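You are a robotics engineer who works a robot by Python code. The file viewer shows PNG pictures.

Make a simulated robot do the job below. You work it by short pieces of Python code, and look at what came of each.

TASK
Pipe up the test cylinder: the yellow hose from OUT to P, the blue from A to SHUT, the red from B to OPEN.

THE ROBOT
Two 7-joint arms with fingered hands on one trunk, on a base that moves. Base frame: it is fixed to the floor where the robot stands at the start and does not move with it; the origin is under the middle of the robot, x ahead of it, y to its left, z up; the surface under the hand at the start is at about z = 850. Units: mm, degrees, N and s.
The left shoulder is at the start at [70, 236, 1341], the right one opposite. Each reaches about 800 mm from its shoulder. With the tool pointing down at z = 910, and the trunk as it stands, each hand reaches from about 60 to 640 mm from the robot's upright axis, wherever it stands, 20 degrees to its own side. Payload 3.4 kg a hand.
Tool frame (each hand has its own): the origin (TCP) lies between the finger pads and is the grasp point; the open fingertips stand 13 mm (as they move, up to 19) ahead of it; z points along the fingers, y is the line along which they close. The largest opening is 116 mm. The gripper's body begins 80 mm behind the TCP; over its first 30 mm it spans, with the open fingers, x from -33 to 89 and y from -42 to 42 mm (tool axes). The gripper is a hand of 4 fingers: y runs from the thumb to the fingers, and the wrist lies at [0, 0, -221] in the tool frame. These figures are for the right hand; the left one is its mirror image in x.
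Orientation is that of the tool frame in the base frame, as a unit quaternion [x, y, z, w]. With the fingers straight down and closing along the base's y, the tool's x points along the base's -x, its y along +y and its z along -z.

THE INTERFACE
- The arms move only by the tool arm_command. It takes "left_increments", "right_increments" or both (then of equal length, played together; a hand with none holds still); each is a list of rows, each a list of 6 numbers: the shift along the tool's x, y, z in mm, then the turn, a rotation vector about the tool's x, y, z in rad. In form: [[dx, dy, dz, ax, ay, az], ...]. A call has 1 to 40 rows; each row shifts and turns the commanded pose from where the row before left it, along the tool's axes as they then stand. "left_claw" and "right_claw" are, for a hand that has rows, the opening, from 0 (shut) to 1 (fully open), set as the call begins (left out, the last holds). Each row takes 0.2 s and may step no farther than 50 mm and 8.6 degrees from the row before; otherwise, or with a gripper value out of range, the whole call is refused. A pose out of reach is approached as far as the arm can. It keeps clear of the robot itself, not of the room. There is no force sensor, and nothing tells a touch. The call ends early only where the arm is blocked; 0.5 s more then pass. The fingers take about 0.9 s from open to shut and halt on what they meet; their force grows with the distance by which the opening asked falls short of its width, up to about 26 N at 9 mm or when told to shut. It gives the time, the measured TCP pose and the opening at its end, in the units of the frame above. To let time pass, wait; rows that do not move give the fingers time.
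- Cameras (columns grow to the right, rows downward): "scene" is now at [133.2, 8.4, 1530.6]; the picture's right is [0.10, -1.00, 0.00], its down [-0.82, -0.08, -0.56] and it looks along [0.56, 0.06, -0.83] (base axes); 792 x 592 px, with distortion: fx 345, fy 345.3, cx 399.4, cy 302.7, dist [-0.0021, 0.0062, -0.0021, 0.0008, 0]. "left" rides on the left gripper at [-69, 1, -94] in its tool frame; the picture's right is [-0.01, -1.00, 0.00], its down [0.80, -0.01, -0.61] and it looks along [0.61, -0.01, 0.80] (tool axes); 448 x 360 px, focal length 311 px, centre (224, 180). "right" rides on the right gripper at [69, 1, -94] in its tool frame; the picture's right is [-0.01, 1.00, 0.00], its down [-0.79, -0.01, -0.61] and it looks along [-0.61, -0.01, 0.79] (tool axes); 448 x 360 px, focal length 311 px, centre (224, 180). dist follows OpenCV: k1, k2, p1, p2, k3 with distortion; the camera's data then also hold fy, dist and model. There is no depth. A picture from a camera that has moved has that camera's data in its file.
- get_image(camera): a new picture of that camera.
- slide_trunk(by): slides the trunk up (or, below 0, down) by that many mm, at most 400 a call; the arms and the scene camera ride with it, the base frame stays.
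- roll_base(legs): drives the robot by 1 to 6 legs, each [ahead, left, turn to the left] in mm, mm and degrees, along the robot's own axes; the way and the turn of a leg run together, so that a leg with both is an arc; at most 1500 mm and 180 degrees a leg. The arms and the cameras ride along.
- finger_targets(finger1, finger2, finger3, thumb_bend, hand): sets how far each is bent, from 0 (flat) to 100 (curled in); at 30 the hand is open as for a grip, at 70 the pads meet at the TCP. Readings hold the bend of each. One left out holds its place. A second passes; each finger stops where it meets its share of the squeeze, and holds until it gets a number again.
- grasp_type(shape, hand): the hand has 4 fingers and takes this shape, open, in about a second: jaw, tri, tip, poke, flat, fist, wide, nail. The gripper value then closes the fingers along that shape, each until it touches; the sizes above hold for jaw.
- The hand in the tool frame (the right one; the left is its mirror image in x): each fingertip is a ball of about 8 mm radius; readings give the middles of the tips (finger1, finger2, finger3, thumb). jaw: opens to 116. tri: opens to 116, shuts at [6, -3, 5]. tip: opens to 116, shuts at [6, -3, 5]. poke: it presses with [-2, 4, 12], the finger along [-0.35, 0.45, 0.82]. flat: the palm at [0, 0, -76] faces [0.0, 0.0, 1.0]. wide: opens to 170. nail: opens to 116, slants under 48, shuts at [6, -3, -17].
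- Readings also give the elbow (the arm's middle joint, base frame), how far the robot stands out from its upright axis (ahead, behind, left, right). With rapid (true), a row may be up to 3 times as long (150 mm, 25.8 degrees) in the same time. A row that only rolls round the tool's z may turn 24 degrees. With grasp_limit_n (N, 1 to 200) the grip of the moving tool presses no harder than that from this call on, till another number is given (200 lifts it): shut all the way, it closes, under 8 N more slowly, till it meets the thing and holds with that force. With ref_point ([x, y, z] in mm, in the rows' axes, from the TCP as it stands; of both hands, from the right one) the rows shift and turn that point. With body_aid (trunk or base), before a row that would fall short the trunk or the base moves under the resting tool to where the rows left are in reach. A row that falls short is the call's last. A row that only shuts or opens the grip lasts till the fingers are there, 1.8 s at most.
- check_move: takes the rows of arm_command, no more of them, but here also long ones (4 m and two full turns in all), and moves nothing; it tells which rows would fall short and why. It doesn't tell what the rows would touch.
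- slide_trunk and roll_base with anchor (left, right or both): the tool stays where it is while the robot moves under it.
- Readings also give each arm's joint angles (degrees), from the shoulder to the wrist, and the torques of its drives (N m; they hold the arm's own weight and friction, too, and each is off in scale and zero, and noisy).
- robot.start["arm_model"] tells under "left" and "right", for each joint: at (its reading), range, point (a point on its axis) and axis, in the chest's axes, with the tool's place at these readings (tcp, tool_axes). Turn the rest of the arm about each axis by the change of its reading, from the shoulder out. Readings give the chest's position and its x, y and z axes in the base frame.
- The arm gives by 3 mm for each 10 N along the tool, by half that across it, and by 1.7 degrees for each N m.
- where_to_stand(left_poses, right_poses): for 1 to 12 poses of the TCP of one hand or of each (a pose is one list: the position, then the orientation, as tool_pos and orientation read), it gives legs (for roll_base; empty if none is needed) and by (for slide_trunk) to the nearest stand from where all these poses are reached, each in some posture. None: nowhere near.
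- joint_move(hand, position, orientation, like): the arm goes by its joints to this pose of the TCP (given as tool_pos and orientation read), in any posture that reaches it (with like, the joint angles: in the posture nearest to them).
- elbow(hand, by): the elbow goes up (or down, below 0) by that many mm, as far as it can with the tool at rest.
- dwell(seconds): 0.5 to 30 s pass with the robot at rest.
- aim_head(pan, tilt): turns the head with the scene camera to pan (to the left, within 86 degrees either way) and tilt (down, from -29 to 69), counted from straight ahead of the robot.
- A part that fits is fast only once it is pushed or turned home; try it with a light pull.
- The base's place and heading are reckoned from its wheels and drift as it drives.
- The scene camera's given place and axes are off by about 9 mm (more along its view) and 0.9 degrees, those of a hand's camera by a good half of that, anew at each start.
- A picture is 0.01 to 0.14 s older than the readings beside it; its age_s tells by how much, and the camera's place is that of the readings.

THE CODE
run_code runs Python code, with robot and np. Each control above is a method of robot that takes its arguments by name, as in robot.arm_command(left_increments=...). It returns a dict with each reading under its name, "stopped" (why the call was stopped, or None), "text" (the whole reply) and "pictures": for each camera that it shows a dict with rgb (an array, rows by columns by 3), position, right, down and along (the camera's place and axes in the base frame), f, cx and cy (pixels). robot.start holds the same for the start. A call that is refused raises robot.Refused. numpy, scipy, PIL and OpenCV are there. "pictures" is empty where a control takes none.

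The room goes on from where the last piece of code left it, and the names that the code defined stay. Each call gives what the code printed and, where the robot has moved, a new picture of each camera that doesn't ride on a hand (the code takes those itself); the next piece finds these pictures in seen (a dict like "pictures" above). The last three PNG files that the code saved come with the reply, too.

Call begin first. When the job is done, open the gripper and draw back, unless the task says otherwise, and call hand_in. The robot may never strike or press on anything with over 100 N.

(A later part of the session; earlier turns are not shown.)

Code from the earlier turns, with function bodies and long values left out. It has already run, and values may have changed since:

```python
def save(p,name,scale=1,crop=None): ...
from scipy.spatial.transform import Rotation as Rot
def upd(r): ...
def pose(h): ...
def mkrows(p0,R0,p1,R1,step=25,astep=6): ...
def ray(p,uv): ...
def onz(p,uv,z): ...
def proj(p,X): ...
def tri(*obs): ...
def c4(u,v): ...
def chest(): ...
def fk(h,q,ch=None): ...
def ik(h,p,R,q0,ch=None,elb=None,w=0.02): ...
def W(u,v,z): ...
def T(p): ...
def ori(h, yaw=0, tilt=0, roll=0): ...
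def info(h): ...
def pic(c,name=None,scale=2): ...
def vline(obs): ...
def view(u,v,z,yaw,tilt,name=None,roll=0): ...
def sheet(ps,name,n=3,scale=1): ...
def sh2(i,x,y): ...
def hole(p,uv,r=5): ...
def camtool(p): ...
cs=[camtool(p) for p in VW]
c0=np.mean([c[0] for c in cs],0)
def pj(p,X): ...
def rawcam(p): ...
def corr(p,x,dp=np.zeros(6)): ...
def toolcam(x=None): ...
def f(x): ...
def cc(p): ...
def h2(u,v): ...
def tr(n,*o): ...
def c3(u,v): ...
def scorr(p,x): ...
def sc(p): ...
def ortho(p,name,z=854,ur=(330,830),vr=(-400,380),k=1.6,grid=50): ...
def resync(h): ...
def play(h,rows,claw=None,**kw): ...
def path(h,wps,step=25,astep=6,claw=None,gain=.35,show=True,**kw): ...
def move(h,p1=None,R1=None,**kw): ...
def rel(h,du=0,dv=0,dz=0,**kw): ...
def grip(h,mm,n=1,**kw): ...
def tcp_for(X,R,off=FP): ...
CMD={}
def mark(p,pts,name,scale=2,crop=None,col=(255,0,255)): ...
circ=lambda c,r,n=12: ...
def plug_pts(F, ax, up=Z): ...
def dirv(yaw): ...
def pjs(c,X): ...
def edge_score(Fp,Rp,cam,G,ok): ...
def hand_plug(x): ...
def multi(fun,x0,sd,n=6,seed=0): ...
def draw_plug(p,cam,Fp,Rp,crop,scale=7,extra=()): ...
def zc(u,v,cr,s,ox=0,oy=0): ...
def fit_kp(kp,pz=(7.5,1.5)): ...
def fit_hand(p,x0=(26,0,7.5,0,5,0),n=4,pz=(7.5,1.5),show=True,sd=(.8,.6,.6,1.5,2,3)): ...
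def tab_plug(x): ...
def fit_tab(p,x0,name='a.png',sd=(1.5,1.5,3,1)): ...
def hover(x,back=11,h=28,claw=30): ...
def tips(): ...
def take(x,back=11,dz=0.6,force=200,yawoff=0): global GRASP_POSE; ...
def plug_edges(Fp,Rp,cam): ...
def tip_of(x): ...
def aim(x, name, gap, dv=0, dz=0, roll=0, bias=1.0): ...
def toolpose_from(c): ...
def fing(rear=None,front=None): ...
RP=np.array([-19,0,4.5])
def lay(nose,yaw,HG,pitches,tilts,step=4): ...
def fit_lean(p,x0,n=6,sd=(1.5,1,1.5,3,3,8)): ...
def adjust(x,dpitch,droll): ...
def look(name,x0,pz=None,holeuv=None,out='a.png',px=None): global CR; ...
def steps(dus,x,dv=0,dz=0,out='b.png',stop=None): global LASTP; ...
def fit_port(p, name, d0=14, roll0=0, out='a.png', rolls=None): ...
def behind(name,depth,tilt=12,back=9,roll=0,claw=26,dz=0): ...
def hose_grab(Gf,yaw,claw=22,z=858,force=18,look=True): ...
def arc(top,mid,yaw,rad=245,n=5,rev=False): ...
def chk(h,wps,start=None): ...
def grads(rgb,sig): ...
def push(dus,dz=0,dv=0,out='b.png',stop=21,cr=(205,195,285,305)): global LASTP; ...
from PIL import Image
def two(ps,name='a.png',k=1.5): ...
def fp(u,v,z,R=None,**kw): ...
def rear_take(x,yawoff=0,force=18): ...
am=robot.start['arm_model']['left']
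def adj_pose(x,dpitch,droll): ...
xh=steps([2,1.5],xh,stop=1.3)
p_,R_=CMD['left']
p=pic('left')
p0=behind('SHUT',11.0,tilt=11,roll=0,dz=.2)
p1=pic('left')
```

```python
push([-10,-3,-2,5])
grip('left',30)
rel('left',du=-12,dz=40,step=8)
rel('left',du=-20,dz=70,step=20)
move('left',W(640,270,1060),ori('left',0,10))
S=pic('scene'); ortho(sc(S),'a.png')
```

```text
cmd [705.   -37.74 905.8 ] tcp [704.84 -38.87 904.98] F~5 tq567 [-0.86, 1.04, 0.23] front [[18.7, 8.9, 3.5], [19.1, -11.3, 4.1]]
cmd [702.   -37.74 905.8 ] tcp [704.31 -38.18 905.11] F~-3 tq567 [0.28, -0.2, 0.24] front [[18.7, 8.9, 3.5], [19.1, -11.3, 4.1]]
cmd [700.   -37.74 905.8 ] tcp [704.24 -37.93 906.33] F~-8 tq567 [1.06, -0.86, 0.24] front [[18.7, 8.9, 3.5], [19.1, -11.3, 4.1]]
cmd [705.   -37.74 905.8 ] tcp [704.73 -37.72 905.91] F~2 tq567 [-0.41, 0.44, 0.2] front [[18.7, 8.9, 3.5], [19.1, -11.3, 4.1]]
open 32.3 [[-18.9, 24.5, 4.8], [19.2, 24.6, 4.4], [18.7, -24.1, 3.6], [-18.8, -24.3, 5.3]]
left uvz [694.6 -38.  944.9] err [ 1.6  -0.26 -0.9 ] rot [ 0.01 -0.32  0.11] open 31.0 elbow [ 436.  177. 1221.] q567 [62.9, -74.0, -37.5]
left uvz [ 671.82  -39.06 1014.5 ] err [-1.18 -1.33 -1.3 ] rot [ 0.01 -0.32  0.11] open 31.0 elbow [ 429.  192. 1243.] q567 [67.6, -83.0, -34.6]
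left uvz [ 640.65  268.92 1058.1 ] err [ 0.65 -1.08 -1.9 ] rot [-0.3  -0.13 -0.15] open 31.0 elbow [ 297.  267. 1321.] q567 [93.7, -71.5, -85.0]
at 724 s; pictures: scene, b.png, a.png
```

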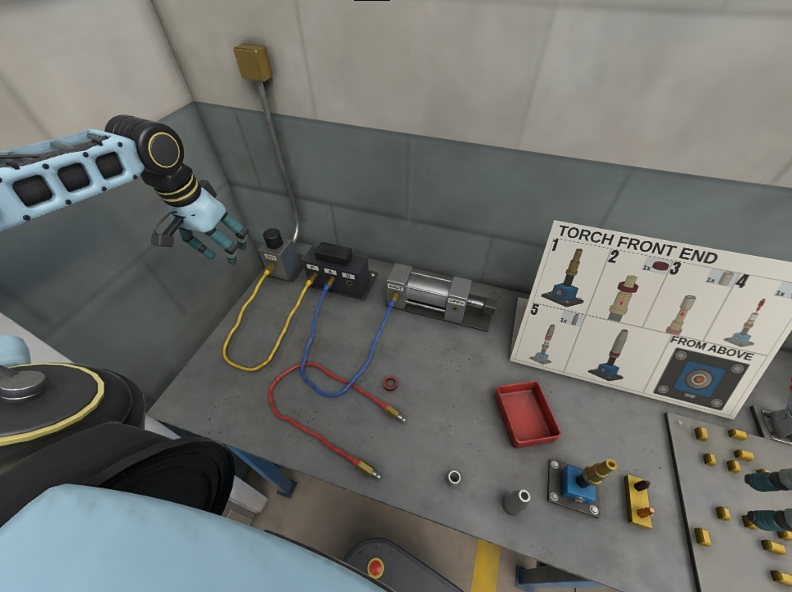

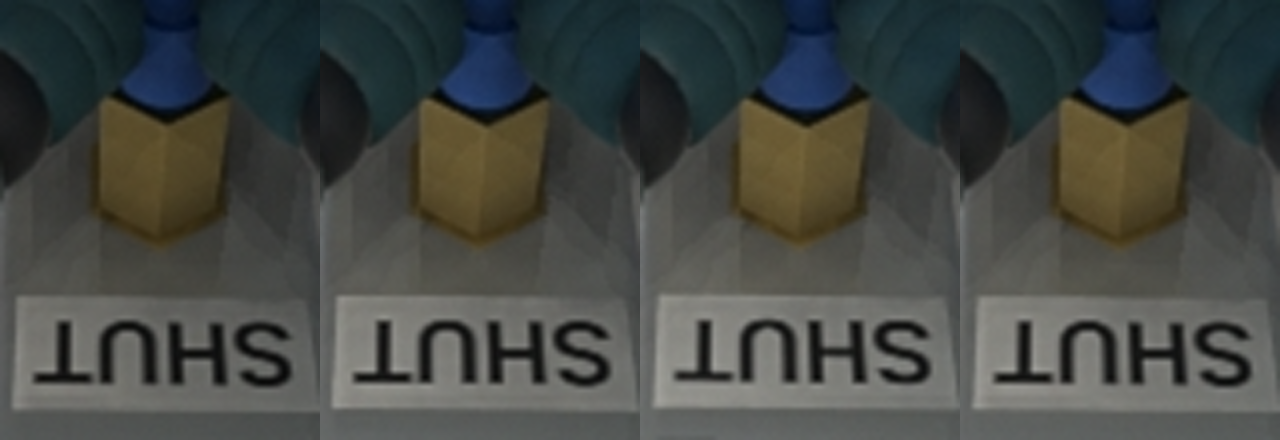

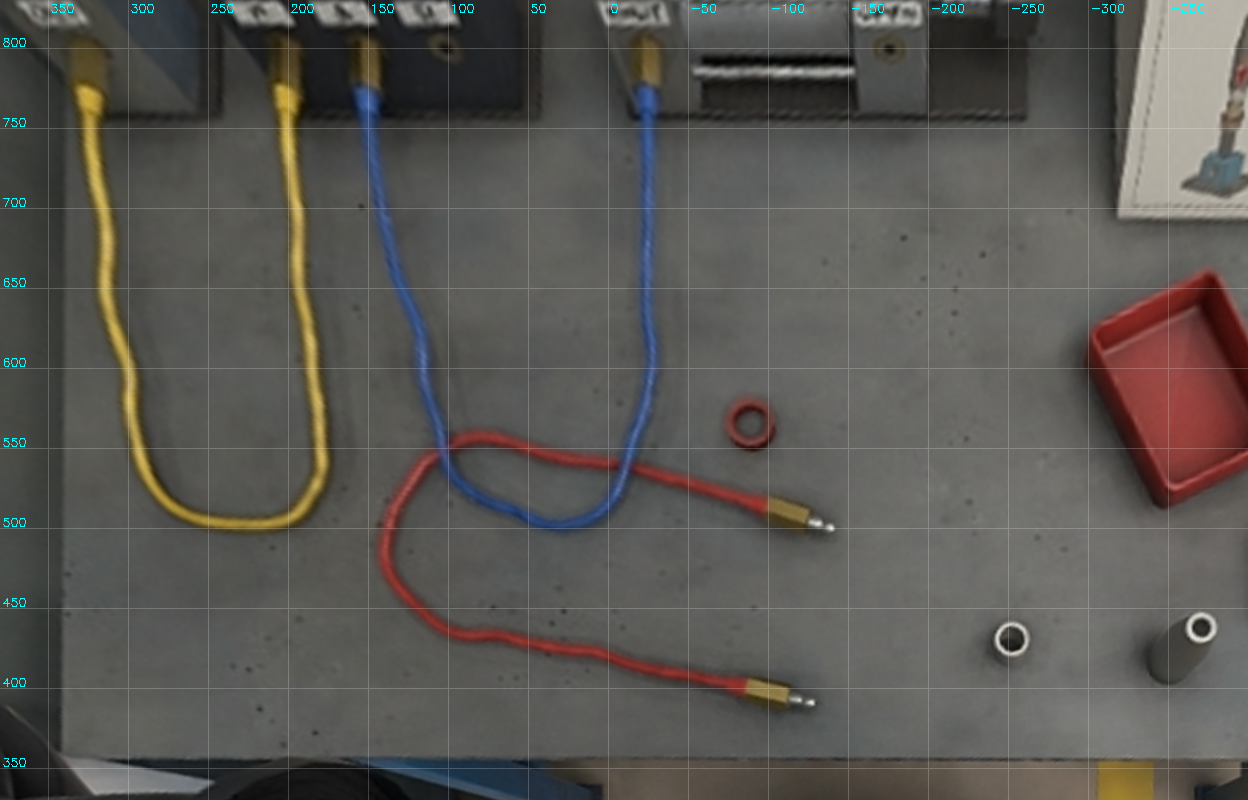

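```python
print(np.array(am['range']).round())
R=ori('left',0,0)
path('left',[(W(600,50,1030),R),(tcp_for(W(565,-88,930),R,RP),R)],step=25,claw=48/116)
pA=pic('left')
move('left',tcp_for(W(565,-88,890),R,RP),R,step=10)
pB=pic('left');two([pA,pB])
ortho(cc(pA),'b.png',z=858,ur=(530,600),vr=(-123,-53),k=10,grid=10)
ortho(cc(pB),'c.png',z=858,ur=(530,600),vr=(-123,-53),k=10,grid=10)
```

```text
[[ -66.  170.]
 [ -23.  147.]
 [-147.  147.]
 [   2.  144.]
 [-164.  164.]
 [-115.  115.]
 [-172.  172.]]
left uvz [583.9  -89.63 935.2 ] err [-0.1  -1.63  0.7 ] rot [ 0.09 -0.24 -0.06] open 48.2 elbow [ 431.  178. 1208.] q567 [66.0, -82.8, -24.5]
left uvz [583.71 -87.23 894.8 ] err [-0.29  0.77  0.3 ] rot [ 0.09 -0.24 -0.06] open 48.2 elbow [ 432.  169. 1194.] q567 [63.0, -77.3, -25.3]
at 729 s; pictures: scene, a.png, b.png, c.png
```

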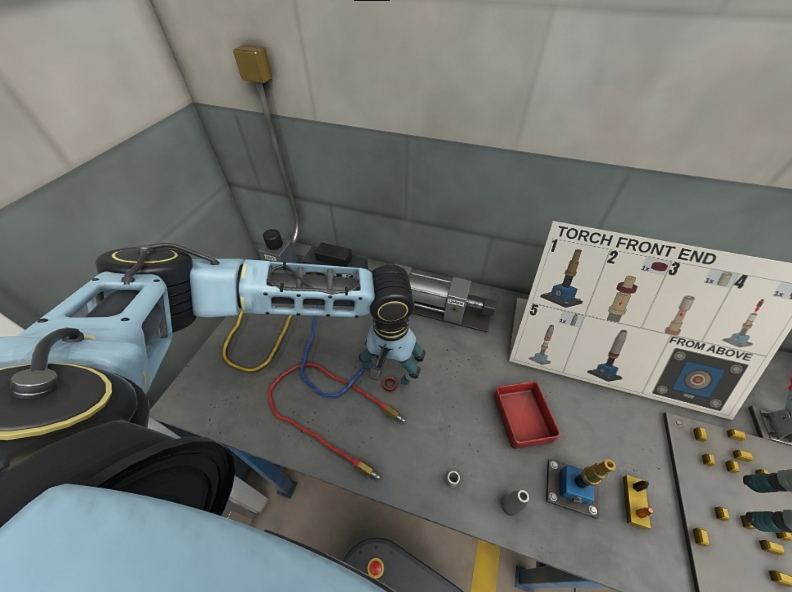

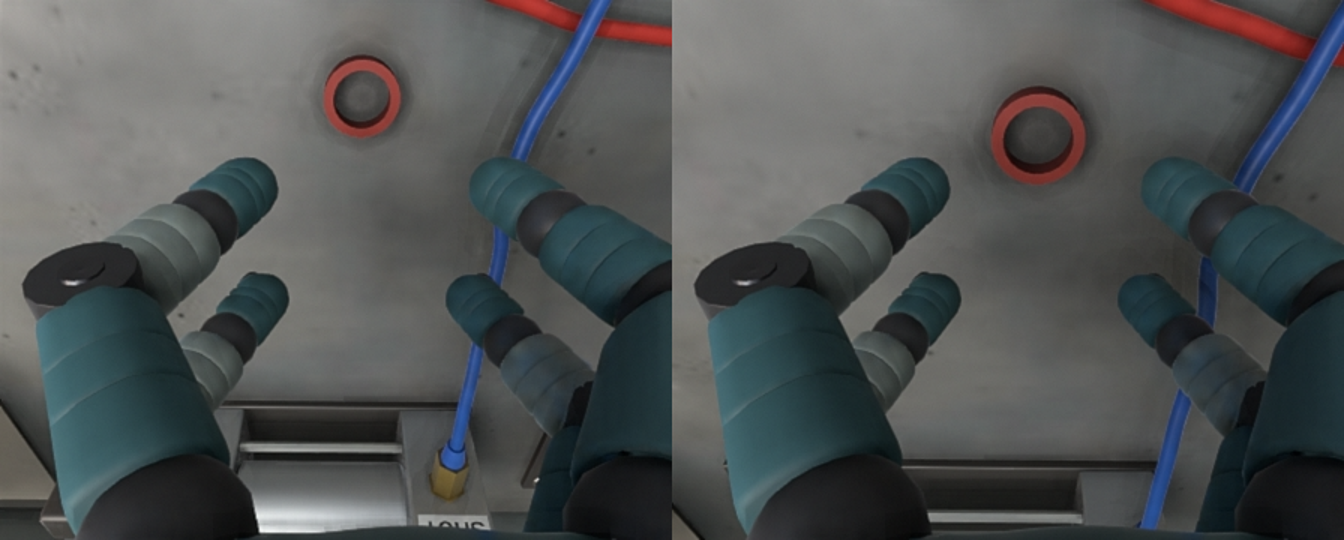

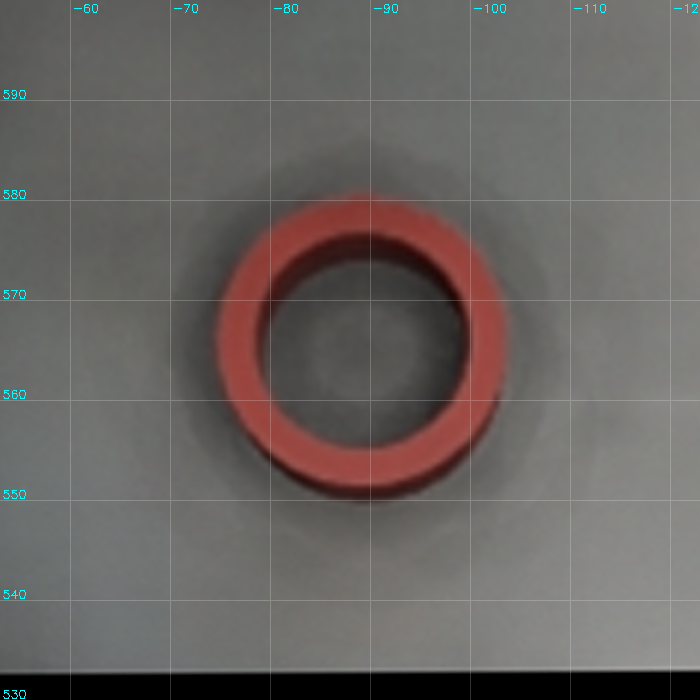

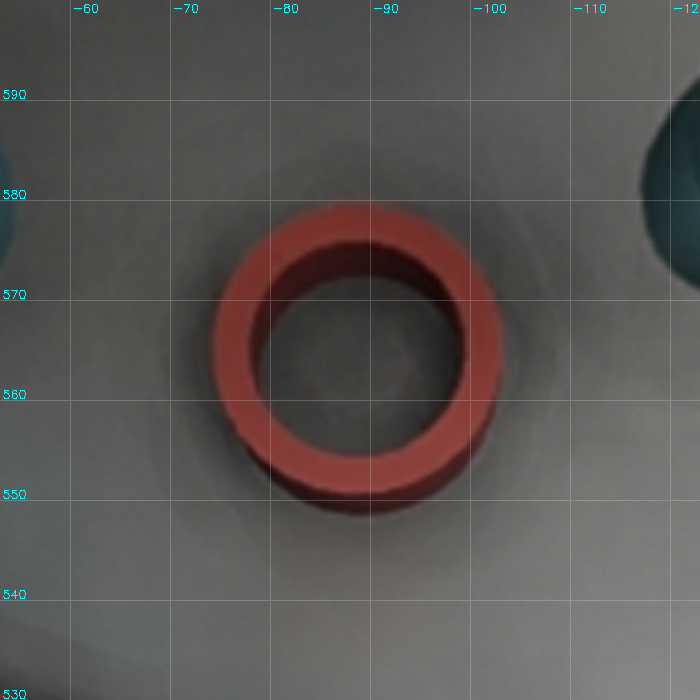

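```python
RING0=(565.4,-88.9);R=ori('left',0,-2)
G=W(*RING0,858.2)
move('left',tcp_for(G+[0,0,10],R,RP),R,step=8,claw=42/116)
move('left',tcp_for(G,R,RP),R,step=2,gain=0);p0=pic('left')
ortho(cc(p0),'b.png',z=858,ur=(530,600),vr=(-123,-53),k=8,grid=10)
tp,tR=toolpose_from(cc(p0));print('rear pair',T(tp+tR@RP),tips())
```

```text
left uvz [584.56 -89.88 872.  ] err [ 0.01 -0.98 -0.03] rot [-0.02 -0.04 -0.06] open 41.6 elbow [ 435.  157. 1185.] q567 [63.9, -75.8, -27.8]
left uvz [583.93 -89.02 865.2 ] err [-0.62 -0.12  3.17] rot [-0.04 -0.27 -0.06] open 41.7 elbow [ 433.  154. 1184.] q567 [63.1, -74.8, -28.0]
rear pair [565.23 -89.59 860.96] [[-18.8, 29.8, 3.8], [18.5, 27.9, 4.3], [18.6, -29.3, 3.9], [-18.5, -29.2, 4.7]]
at 732 s; pictures: scene, b.png
```

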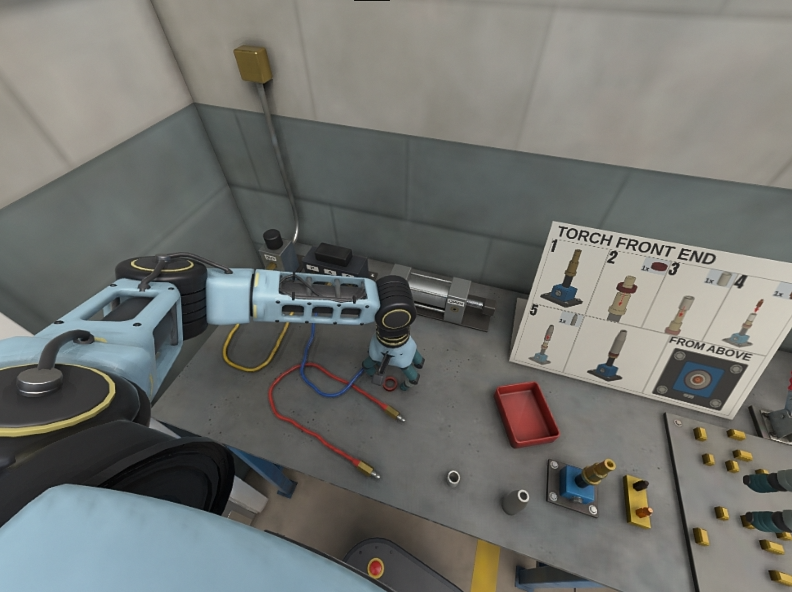

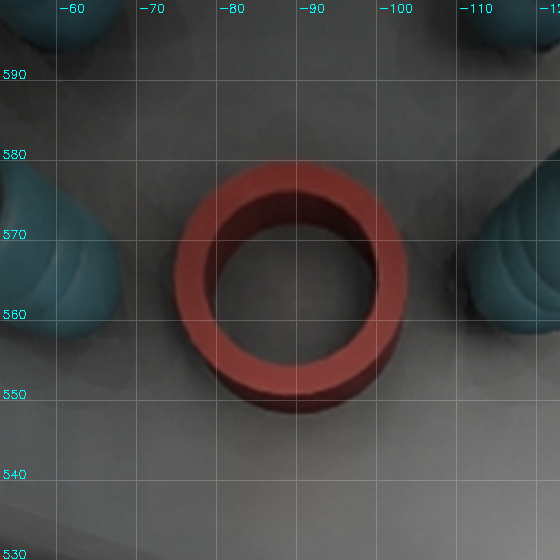

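```python
R=ori('left',0,3);G=W(565.3,-88.9,858.4)
move('left',tcp_for(G+[0,0,3],R,RP),R,step=2,astep=2.5,gain=0)
move('left',tcp_for(G,R,RP),R,step=2,gain=0);p0=pic('left')
tp,tR=toolpose_from(cc(p0));print('rear pair',T(tp+tR@RP))
grip('left',0,n=1,grasp_limit_n=4);p1=pic('left')
PICK_RING=CMD['left']
rel('left',dz=12,step=3);print(tips());p2=pic('left');two([p0,p1,p2],k=1.1)
```

```text
left uvz [583.57 -89.25 866.2 ] err [-0.47 -0.35 -0.69] rot [-0.07  0.24 -0.18] open 41.9 elbow [ 428.  167. 1187.] q567 [57.5, -72.9, -24.0]
left uvz [582.11 -88.92 863.9 ] err [-1.93 -0.02  0.01] rot [ 0.06  0.34 -0.18] open 41.8 elbow [ 431.  165. 1186.] q567 [57.4, -72.8, -24.0]
rear pair [564.75 -88.64 859.25]
open 19.2 [[-19.3, 22.2, 3.6], [18.4, 7.7, 5.4], [18.7, -9.0, 4.7], [-18.1, -21.0, 3.8]]
left uvz [584.41 -88.72 874.1 ] err [ 0.37  0.18 -1.79] rot [-0.07  0.24 -0.18] open 17.8 elbow [ 428.  167. 1189.] q567 [58.2, -74.0, -23.9]
[[-19.0, 20.2, 3.6], [19.4, 5.5, 4.5], [20.1, -6.6, 4.0], [-19.3, -19.6, 3.8]]
at 736 s; pictures: scene, a.png
```

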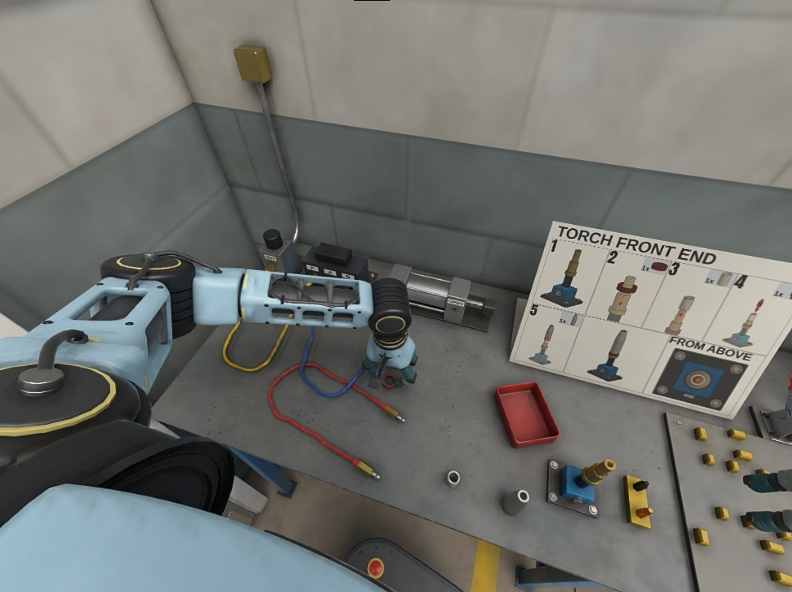

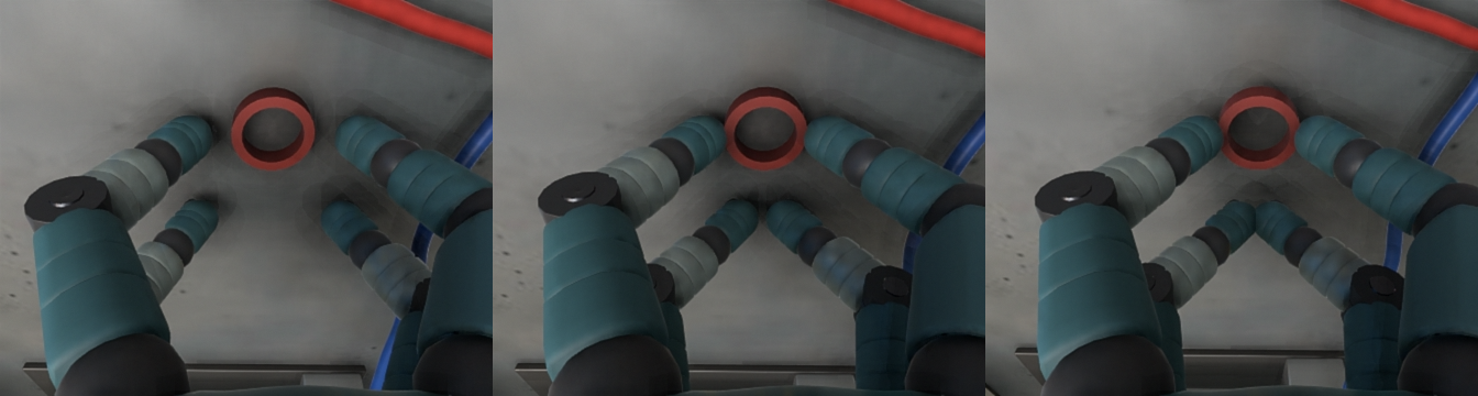

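```python
PARK_RING=(585,241)
rel('left',dz=25,step=5,show=False)
R=CMD['left'][1];G=W(*PARK_RING,858.6)
move('left',tcp_for(G+[0,0,37],R,RP),R,step=12,gain=0);p0=pic('left');print(tips())
two([p0],k=2)
```

```text
left uvz [603.8  242.92 901.7 ] err [0.07 1.92 0.61] rot [-0.17  0.37 -0.18] open 0.1 elbow [ 333.  260. 1283.] q567 [90.1, -55.5, -80.1]
[[-19.1, 6.7, 3.8], [18.9, 6.2, 5.7], [19.3, -5.3, 4.8], [-18.8, -6.1, 3.9]]
at 744 s; pictures: scene, a.png
```

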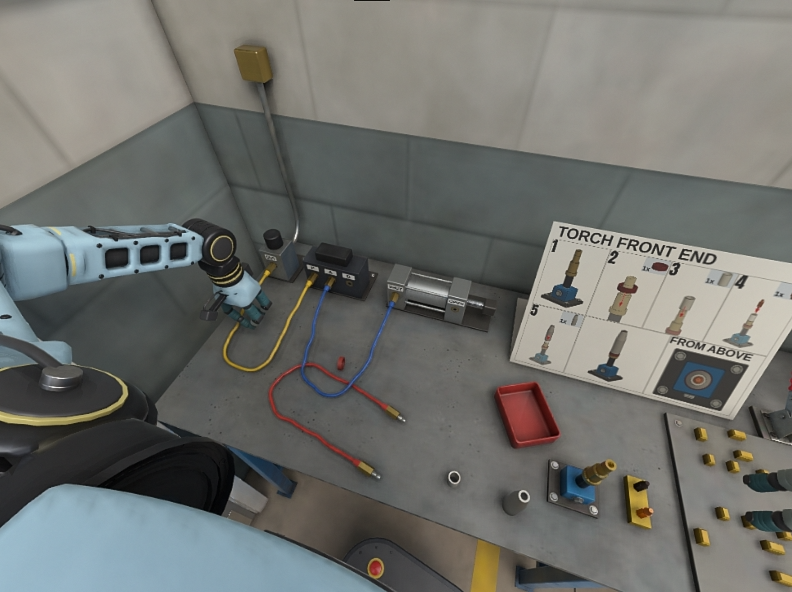

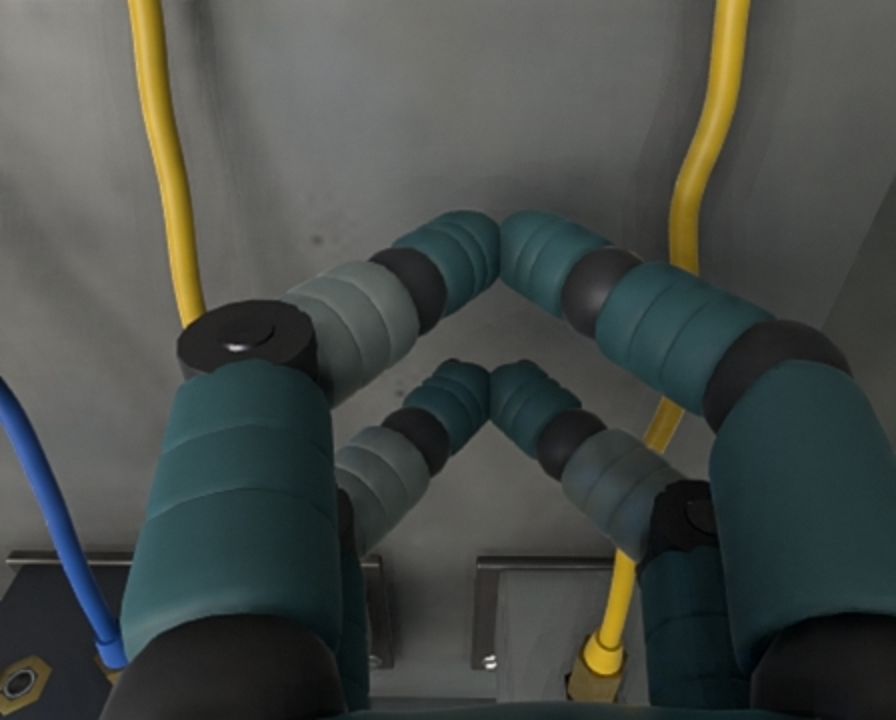

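```python
Image.fromarray(np.hstack([np.array(Image.fromarray(q['rgb'][65:175,180:320]).resize((700,550),Image.BICUBIC)) for q in(p1,p2)])).save('c.png')
RINGP1,RINGP2=p1,p2
rel('left',dz=50,step=12,show=False)
R=ori('left',0,0)
move('left',tcp_for(W(560,42,950),R,RP),R,step=20,claw=40/116);pA=pic('left')
move('left',tcp_for(W(575,42,910),R,RP),R,step=10);pB=pic('left');two([pA,pB])
ortho(cc(pB),'b.png',z=879,ur=(530,630),vr=(-10,90),k=8,grid=10)
```

```text
left uvz [579.3   43.57 955.8 ] err [0.3  1.57 1.3 ] rot [-0.13 -0.1   0.16] open 39.3 elbow [ 361.  241. 1262.] q567 [74.9, -75.1, -41.7]
left uvz [593.38  43.3  915.4 ] err [-0.62  1.3   0.9 ] rot [-0.23  0.03  0.05] open 39.3 elbow [ 374.  232. 1241.] q567 [71.8, -71.2, -43.5]
at 749 s; pictures: scene, c.png, a.png, b.png
```

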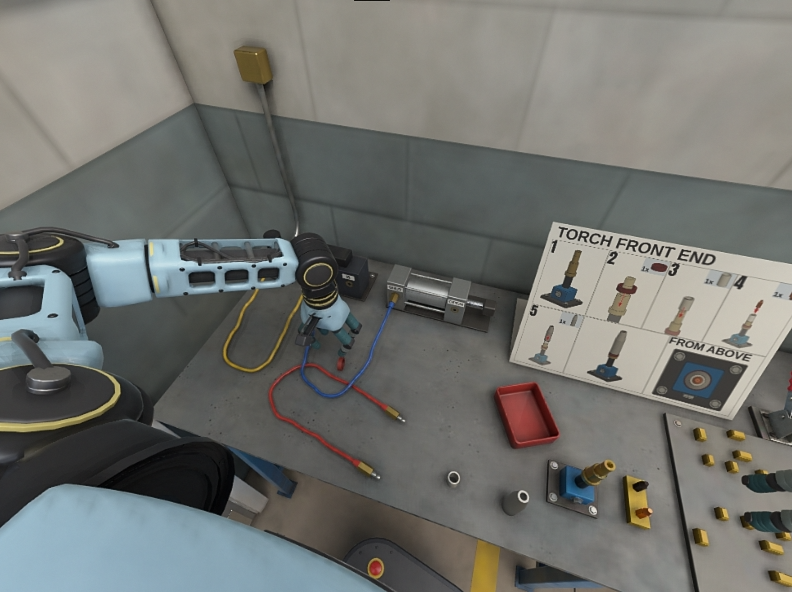

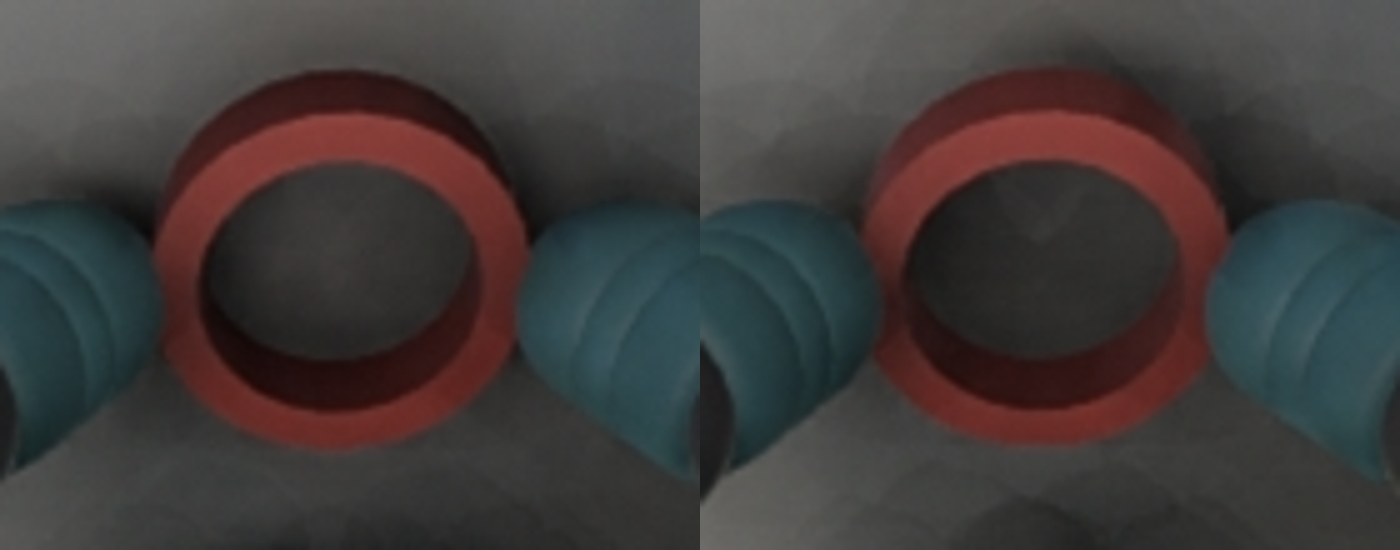

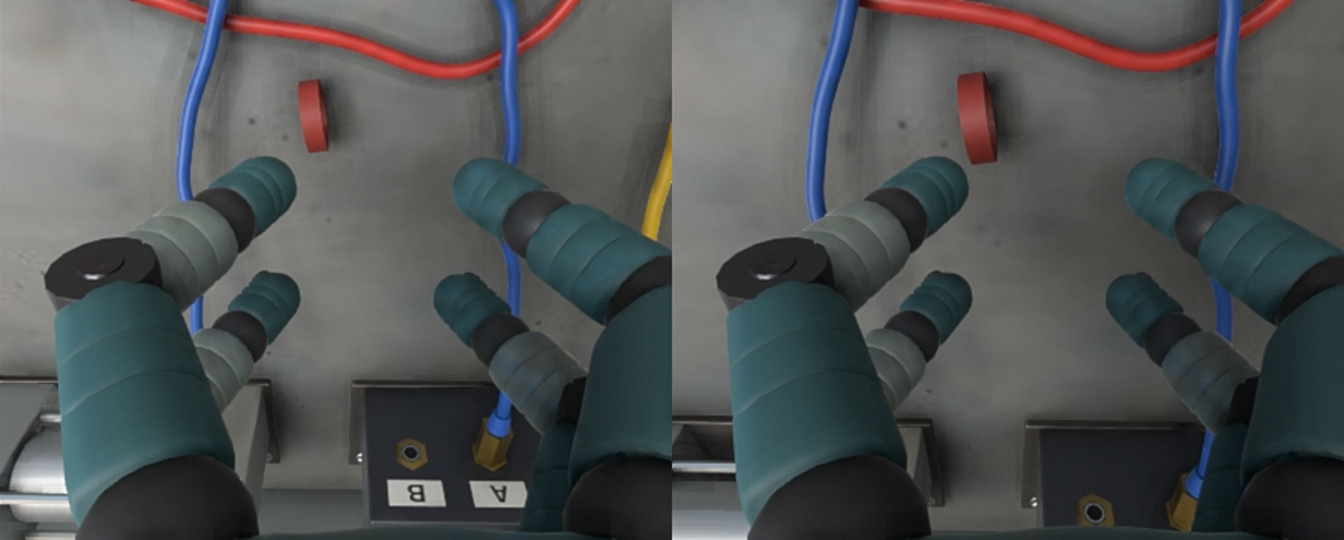

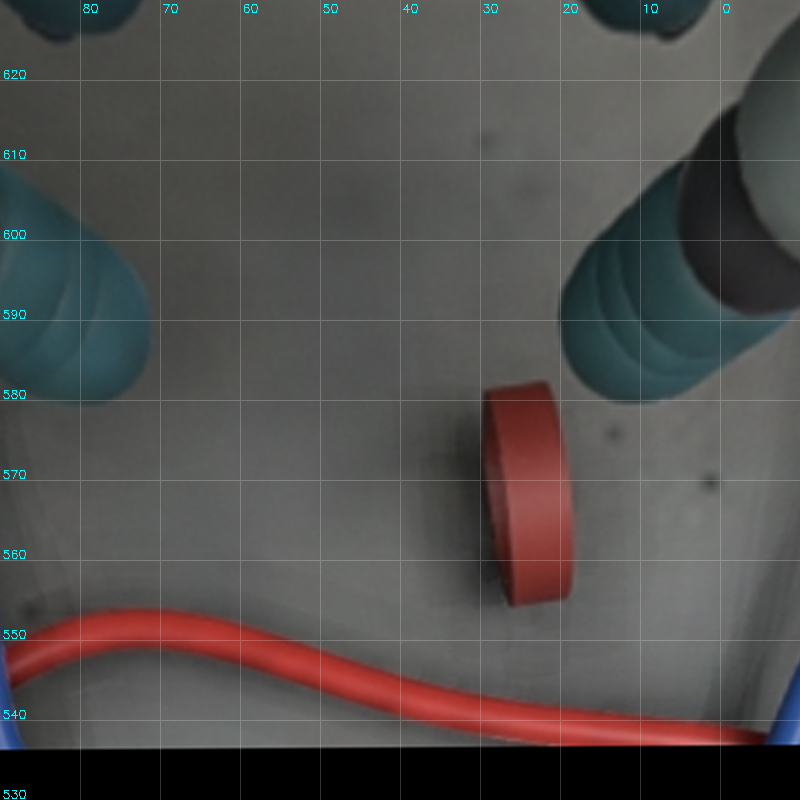

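```python
import cv2
from scipy.optimize import minimize
def redmask(im):
    a=im.astype(float);return np.clip((a[...,0]/(a[...,1]+a[...,2]+8)*2-1.25)/.5,0,1)
def ring_render(c,C,ax,box,ro=14.5,ri=10.8,h=8,ss=6):
    ax=ax/np.linalg.norm(ax);e1=np.cross(ax,[.3,.9,.2]);e1/=np.linalg.norm(e1);e2=np.cross(ax,e1)
    t=np.linspace(0,2*np.pi,49);cir=np.outer(np.cos(t),e1)+np.outer(np.sin(t),e2)
    P={(r,s):np.array([pj(c,q) for q in C+r*cir+s*h/2*ax]) for r in(ro,ri) for s in(1,-1)}
    im=np.zeros(((box[3]-box[1])*ss,(box[2]-box[0])*ss),np.uint8)
    for a,b in[((ro,1),(ri,1)),((ro,-1),(ri,-1)),((ro,1),(ro,-1)),((ri,1),(ri,-1))]:
        for i in range(48):
            q=(np.array([P[a][i],P[a][i+1],P[b][i+1],P[b][i]])+.5-box[:2])*ss-.5
            cv2.fillConvexPoly(im,np.round(q*16).astype(np.int32),255,cv2.LINE_8,4)
    return cv2.resize(im,(box[2]-box[0],box[3]-box[1]),interpolation=cv2.INTER_AREA)/255.
def fit_edge_ring(ps,x0):
    D=[]
    for p in ps:
        c=cc(p);m=pj(c,W(x0[0],x0[1],864.5)).round().astype(int);box=np.array([m[0]-28,m[1]-38,m[0]+28,m[1]+38]).clip(0,None)
        D.append((c,box,redmask(p['rgb'])[box[1]:box[3],box[0]:box[2]]))
    f=lambda x:sum(((ring_render(c,W(x[0],x[1],864.5),dirv(x[2]+90),b)-m)**2).sum() for c,b,m in D)
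    r=minimize(f,x0,method='Nelder-Mead',options=dict(initial_simplex=np.vstack([x0,np.array(x0)+np.diag([2,2,4])]),xatol=.05,fatol=.2));return r.x,r.fun
print(fit_edge_ring([pA],[572,23,6.]),fit_edge_ring([pB],[572,23,6.]))
# height of blue right leg near u=570: hand camera ray against scene ray
def bluepts(p,c,z):
    a=p['rgb'].astype(int);m=(a[...,2]>a[...,0]+45);ys,xs=np.nonzero(m);out=[]
    for x_,y_ in zip(xs,ys):
        o,d=ray(c,np.array([x_,y_],float));out.append(T(o+d*(z-o[2])/d[2]))
    out=np.array(out);k=(abs(out[:,0]-572)<4)&(out[:,1]<10)&(out[:,1]>-70);return out[k,1].mean()
for z in(855,865,875,885):print(z,round(bluepts(pB,cc(pB),z),1),round(bluepts(S,sc(S),z),1))
# tilt of the ring in the last two pictures in which it was held
for q in(RINGP1,RINGP2):
    c=cc(q);tp,tR=toolpose_from(c);box=np.array([205,72,292,162]);m=redmask(q['rgb'])[box[1]:box[3],box[0]:box[2]]
    w=np.ones_like(m);w[28:72,:13]=0;w[28:72,74:]=0
    C0=tp+tR@RP-[0,0,5]
    f=lambda x:(w*(ring_render(c,C0+W(*x[:3]),W(np.radians(x[3]),np.radians(x[4]),1),box)-m)**2).sum()
    x0=np.zeros(5)
    for _ in range(2):r=minimize(f,x0,method='Nelder-Mead',options=dict(initial_simplex=np.vstack([x0,x0+np.diag([.7,.7,1.5,2,2])]),xatol=.02,fatol=.05));x0=r.x
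    print(r.x,r.fun)
```

```text
(array([573.07,  23.43,   7.87]), np.float64(26.810347251928462)) (array([573.25,  23.18,   6.88]), np.float64(67.50459365716634))
855 -31.6 -21.8
865 -28.9 -25.8
875 -26.0 -29.9
885 -23.0 -33.4
[ 1.1  -0.59 -2.28 -2.85  0.42] 52.232879577022146
Traceback (most recent call last):
  File "code126", line 32, in <module>
    c=cc(q);tp,tR=toolpose_from(c);box=np.array([205,72,292,162]);m=redmask(q['rgb'])[box[1]:box[3],box[0]:box[2]]
  File "code17", line 9, in cc
    def cc(p): return corr(p,CX)
                      ~~~~^^^^^^
  File "code16", line 7, in corr
    o,C=p['raw'] if 'raw' in p else p.setdefault('raw',rawcam(p))
                                                       ~~~~~~^^^
  File "code16", line 4, in rawcam
    C=Rot.from_matrix([C.as_matrix(),tR@C0]).mean().as_matrix()
      ~~~~~~~~~~~~~~~^^^^^^^^^^^^^^^^^^^^^^^
ValueError: setting an array element with a sequence. The requested array has an inhomogeneous shape after 2 dimensions. The detected shape was (2, 3) + inhomogeneous part.
at 749 s; pictures: none, as the robot has not moved
```

```python
import linecache
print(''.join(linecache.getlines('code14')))
try:
    C0=Rot.from_matrix([c_[1] for c_ in cs]).mean().as_matrix();print(C0,c0,np.mean([c_[0] for c_ in cs],0))
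except Exception as e_:print(e_)
Cc=np.array([pB['right'],pB['down'],pB['along']]).T;print(pB['tool'][1].T@Cc)
```

```text
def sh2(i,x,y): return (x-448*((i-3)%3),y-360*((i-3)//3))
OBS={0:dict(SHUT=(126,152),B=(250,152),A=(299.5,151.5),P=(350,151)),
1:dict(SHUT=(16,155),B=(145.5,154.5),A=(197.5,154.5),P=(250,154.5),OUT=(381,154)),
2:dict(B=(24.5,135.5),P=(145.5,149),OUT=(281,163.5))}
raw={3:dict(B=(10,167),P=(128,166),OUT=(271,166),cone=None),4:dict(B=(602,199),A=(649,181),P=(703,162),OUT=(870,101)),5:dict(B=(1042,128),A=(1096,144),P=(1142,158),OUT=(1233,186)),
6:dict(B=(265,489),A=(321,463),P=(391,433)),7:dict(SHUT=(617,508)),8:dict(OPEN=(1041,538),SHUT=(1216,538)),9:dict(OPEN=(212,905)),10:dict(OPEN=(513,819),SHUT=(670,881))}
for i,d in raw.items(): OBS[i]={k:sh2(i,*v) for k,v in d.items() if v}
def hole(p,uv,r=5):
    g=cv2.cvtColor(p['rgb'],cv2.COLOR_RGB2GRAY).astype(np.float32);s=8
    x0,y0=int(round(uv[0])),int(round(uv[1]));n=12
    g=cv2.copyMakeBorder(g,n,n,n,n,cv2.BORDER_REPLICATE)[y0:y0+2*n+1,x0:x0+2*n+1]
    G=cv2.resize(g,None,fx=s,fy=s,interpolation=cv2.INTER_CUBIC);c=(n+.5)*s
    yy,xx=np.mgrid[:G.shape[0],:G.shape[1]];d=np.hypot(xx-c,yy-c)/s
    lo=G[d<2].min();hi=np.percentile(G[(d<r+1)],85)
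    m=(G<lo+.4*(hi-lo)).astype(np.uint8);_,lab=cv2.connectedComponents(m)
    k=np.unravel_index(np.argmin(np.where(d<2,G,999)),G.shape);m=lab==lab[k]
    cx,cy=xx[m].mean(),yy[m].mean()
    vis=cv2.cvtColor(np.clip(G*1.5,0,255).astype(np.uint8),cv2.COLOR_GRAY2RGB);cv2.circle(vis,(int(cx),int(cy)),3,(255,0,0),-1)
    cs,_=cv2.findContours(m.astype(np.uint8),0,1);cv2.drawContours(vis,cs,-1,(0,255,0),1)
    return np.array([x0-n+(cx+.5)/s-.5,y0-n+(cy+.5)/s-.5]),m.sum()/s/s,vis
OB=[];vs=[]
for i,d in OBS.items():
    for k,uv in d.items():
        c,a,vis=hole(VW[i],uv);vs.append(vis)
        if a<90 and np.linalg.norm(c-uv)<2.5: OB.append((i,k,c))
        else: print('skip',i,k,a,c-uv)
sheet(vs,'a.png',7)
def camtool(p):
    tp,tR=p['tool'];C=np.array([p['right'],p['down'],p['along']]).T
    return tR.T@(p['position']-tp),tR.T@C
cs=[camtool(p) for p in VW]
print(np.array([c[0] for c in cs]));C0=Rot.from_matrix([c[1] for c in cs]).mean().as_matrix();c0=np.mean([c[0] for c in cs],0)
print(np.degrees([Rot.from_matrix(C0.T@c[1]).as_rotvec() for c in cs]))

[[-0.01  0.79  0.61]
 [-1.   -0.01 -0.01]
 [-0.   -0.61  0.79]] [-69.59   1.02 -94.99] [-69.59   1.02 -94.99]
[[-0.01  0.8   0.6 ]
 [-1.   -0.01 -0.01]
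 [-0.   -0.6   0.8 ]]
at 749 s; pictures: none, as the robot has not moved
```

```python
def tiltfit(q):
    c=cc(q);tp,tR=toolpose_from(c);box=np.array([205,72,292,162]);m=redmask(q['rgb'])[box[1]:box[3],box[0]:box[2]]
    w=np.ones_like(m);w[30:70,:14]=0;w[30:70,73:]=0
    Cr=tp+tR@RP-[0,0,5];out=[]
    f=lambda x:(w*(ring_render(c,Cr+W(*x[:3]),W(np.radians(x[3]),np.radians(x[4]),1),box)-m)**2).sum()
    for tv in(-3,0,3):
        x0=np.array([1,-.5,-2,-3,tv])
        for _ in range(2):r=minimize(f,x0,method='Nelder-Mead',options=dict(initial_simplex=np.vstack([x0,x0+np.diag([.7,.7,1.5,2,2])]),xatol=.02,fatol=.05));x0=r.x
        print(r.x,round(r.fun,1))
tiltfit(RINGP1);tiltfit(RINGP2)
```

```text
[ 1.04 -0.6  -2.13 -2.71  0.31] 53.0
[ 1.16 -0.6  -2.4  -2.97  0.53] 53.1
[ 1.13 -0.59 -2.32 -2.77  0.33] 52.9
[ 0.87 -0.2  -2.25 -1.95 -1.17] 58.6
[ 0.87 -0.22 -2.23 -1.92 -1.02] 58.7
[ 0.84 -0.22 -2.18 -2.   -0.93] 58.9
at 749 s; pictures: none, as the robot has not moved
```

```python
R=ori('left',7.3,2);G=W(573.2,23.3,865.5)
move('left',tcp_for(G+[0,0,32],R,RP),R,step=8,claw=28/116)
move('left',tcp_for(G,R,RP),R,step=5,gain=0);p0=pic('left')
tp,tR=toolpose_from(cc(p0));print('rear pair',T(tp+tR@RP),fit_edge_ring([p0],[573.2,23.3,7.]))
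two([p0],k=2)
```

```text
left uvz [592.75  26.74 902.9 ] err [0.88 1.05 0.24] rot [0.23 0.01 0.05] open 27.0 elbow [ 381.  225. 1232.] q567 [66.9, -70.2, -31.8]
left uvz [592.63  23.9  871.5 ] err [ 0.75 -1.8   0.84] rot [ 0.12  0.02 -0.07] open 27.2 elbow [ 389.  218. 1224.] q567 [65.4, -65.8, -31.4]
rear pair [573.44  21.59 865.35] (array([572.98,  22.52,   8.53]), np.float64(15.31802461836864))
at 753 s; pictures: scene, a.png
```

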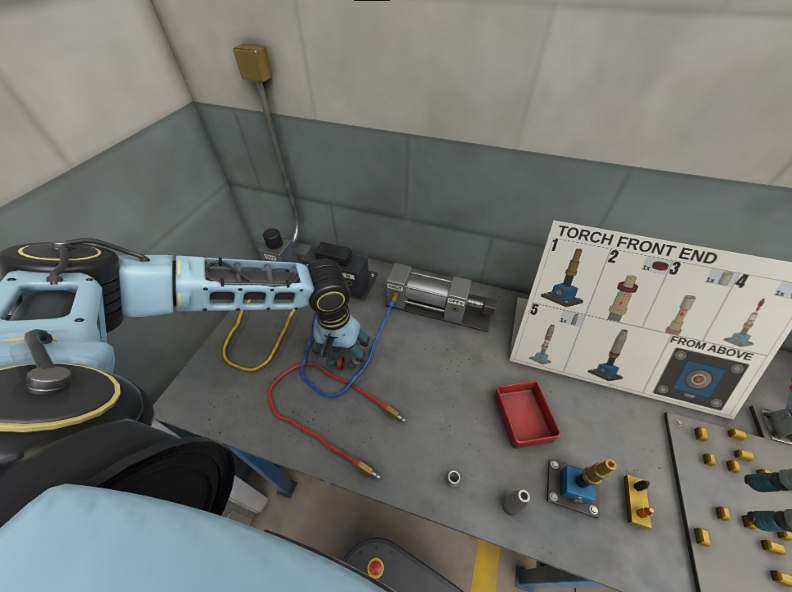

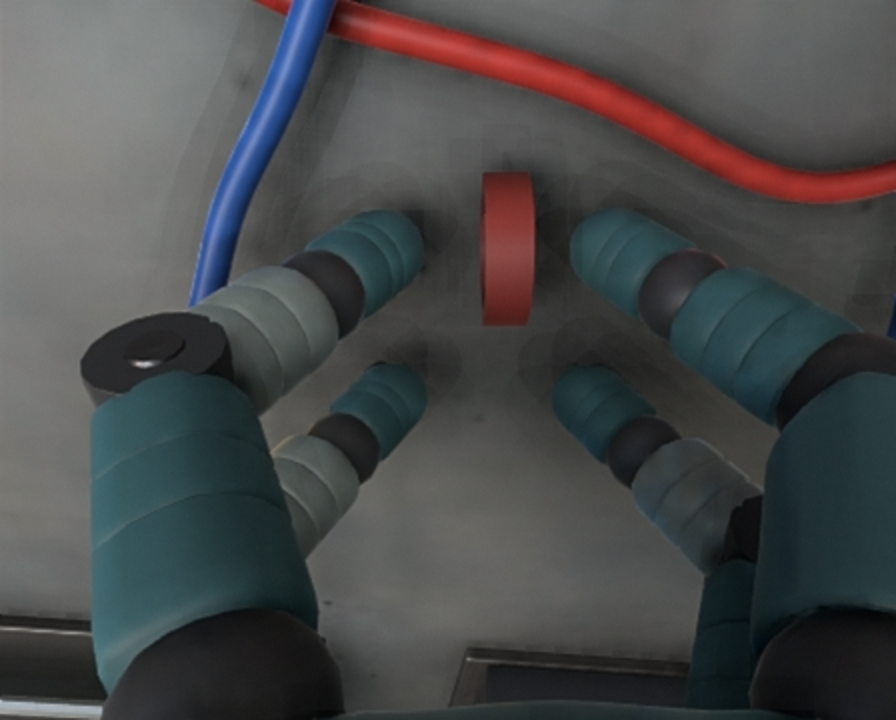

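```python
rel('left',dv=1,du=-.3,step=1)
grip('left',0,n=1,grasp_limit_n=4);grip('left',0,n=3);p0=pic('left')
rel('left',dz=10,step=2.5);print(tips());p1=pic('left')
robot.dwell(seconds=2);p2=pic('left')
Image.fromarray(np.hstack([np.array(Image.fromarray(q['rgb'][60:190,190:310]).resize((480,520),Image.BICUBIC)) for q in(p0,p1,p2)])).save('a.png')
```

```text
left uvz [592.19  26.04 868.8 ] err [ 0.61 -0.65 -1.86] rot [0.11 0.02 0.05] open 27.2 elbow [ 387.  219. 1223.] q567 [65.5, -65.6, -31.6]
open 0.1 [[-19.0, 8.4, 4.7], [19.2, 6.9, 5.6], [19.2, -6.5, 5.3], [-18.8, -4.6, 5.2]]
open 0.1 [[-19.0, 8.4, 4.7], [19.2, 5.5, 5.2], [18.7, -7.0, 5.6], [-19.9, -4.6, 4.3]]
left uvz [591.73  26.76 880.7 ] err [0.16 0.07 0.04] rot [0.11 0.02 0.05] open 0.1 elbow [ 389.  221. 1227.] q567 [66.2, -66.9, -31.6]
[[-19.0, 8.4, 4.7], [19.2, 5.5, 5.2], [18.7, -7.0, 5.6], [-19.9, -4.6, 4.3]]
at 759 s; pictures: scene, a.png
```

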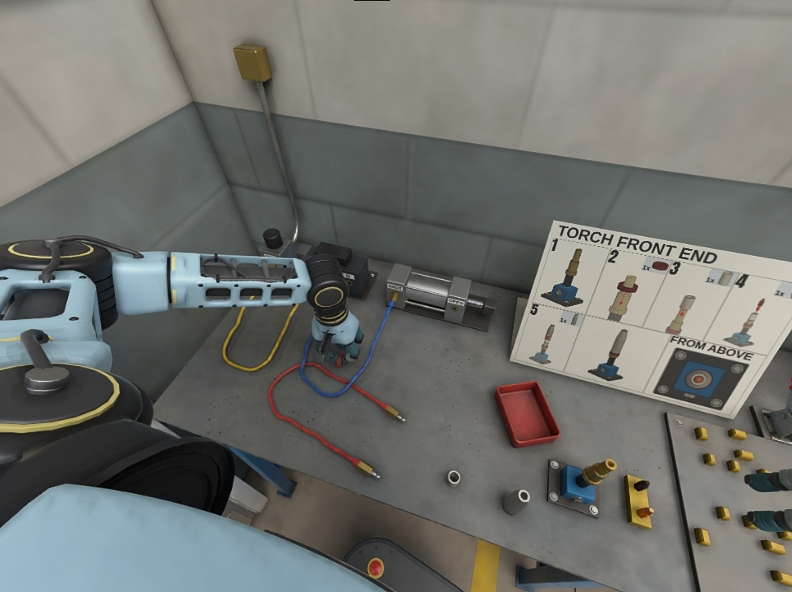

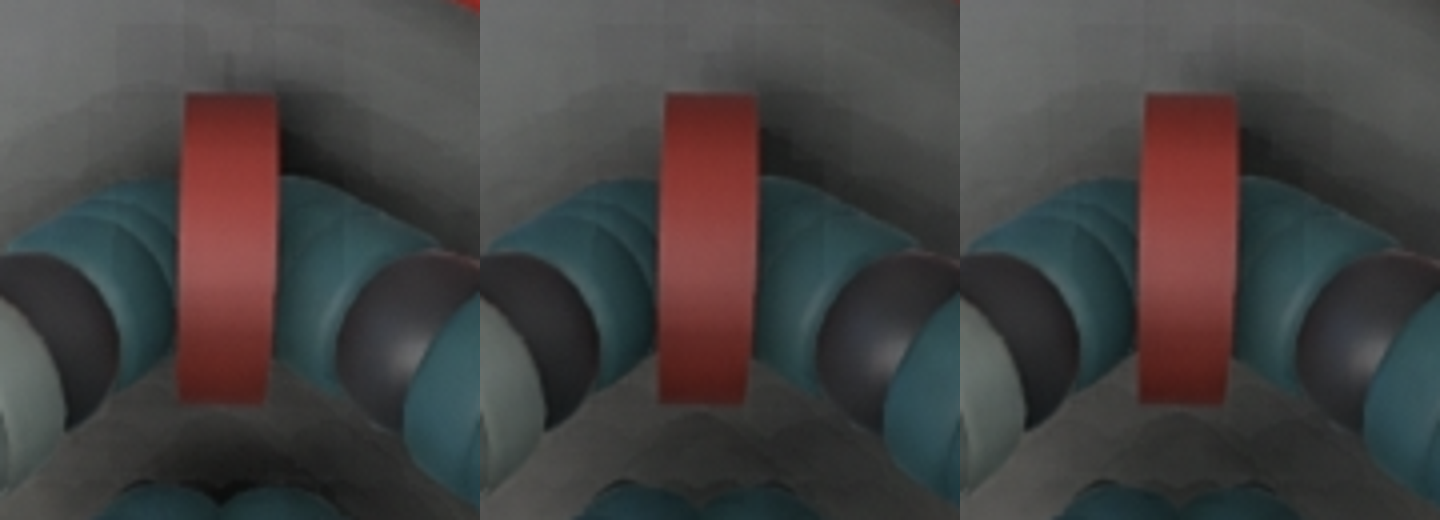

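```python
def ring_in_hand(p,x0=(0,0,0,0,0)):
    c=cc(p);tp,tR=toolpose_from(c);Cr=tp+tR@RP;m0=pj(c,Cr).round().astype(int);box=np.array([m0[0]-30,m0[1]-52,m0[0]+30,m0[1]+48])
    m=redmask(p['rgb'])[box[1]:box[3],box[0]:box[2]]
    f=lambda x:((ring_render(c,Cr+W(*x[:3]),dirv(x[3]+90)+[0,0,np.radians(x[4])],box)-m)**2).sum()
    x0=np.array(x0,float)
    for _ in range(2):r=minimize(f,x0,method='Nelder-Mead',options=dict(initial_simplex=np.vstack([x0,x0+np.diag([1,1,2,3,3])]),xatol=.05,fatol=.1));x0=r.x
    print('ring centre',T(Cr+W(*x0[:3])),'rel',x0,round(r.fun));return x0,Cr+W(*x0[:3])
xr,_=ring_in_hand(p2,(0,-1,0,7,0))
rel('left',dz=45,step=8,show=False)
R=CMD['left'][1];G=W(*PARK_RING,865.5)
move('left',tcp_for(G+[0,0,55],R,RP),R,step=15,gain=0)
move('left',tcp_for(G+[0,0,6],R,RP),R,step=8,gain=.35);p0=pic('left');print(tips())
xr,Cr=ring_in_hand(p0,xr);two([p0],k=2)
```

```text
ring centre [573.77  23.04 872.11] rel [ 0.39 -1.3  -2.6   7.85  2.61] 27
left uvz [605.13 244.27 924.2 ] err [ 1.45  0.87 -1.46] rot [0.11 0.02 0.05] open 0.1 elbow [ 323.  260. 1288.] q567 [90.0, -60.3, -72.1]
left uvz [605.46 241.63 876.4 ] err [ 1.78 -1.76 -0.26] rot [0.12 0.13 0.05] open 0.1 elbow [ 343.  256. 1266.] q567 [89.1, -54.8, -72.9]
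[[-19.0, 8.4, 4.7], [19.2, 5.5, 5.2], [18.7, -7.0, 5.6], [-19.9, -4.6, 4.3]]
ring centre [587.6  237.83 868.62] rel [ 0.69 -1.17 -2.81  8.11  3.08] 27
at 767 s; pictures: scene, a.png
```

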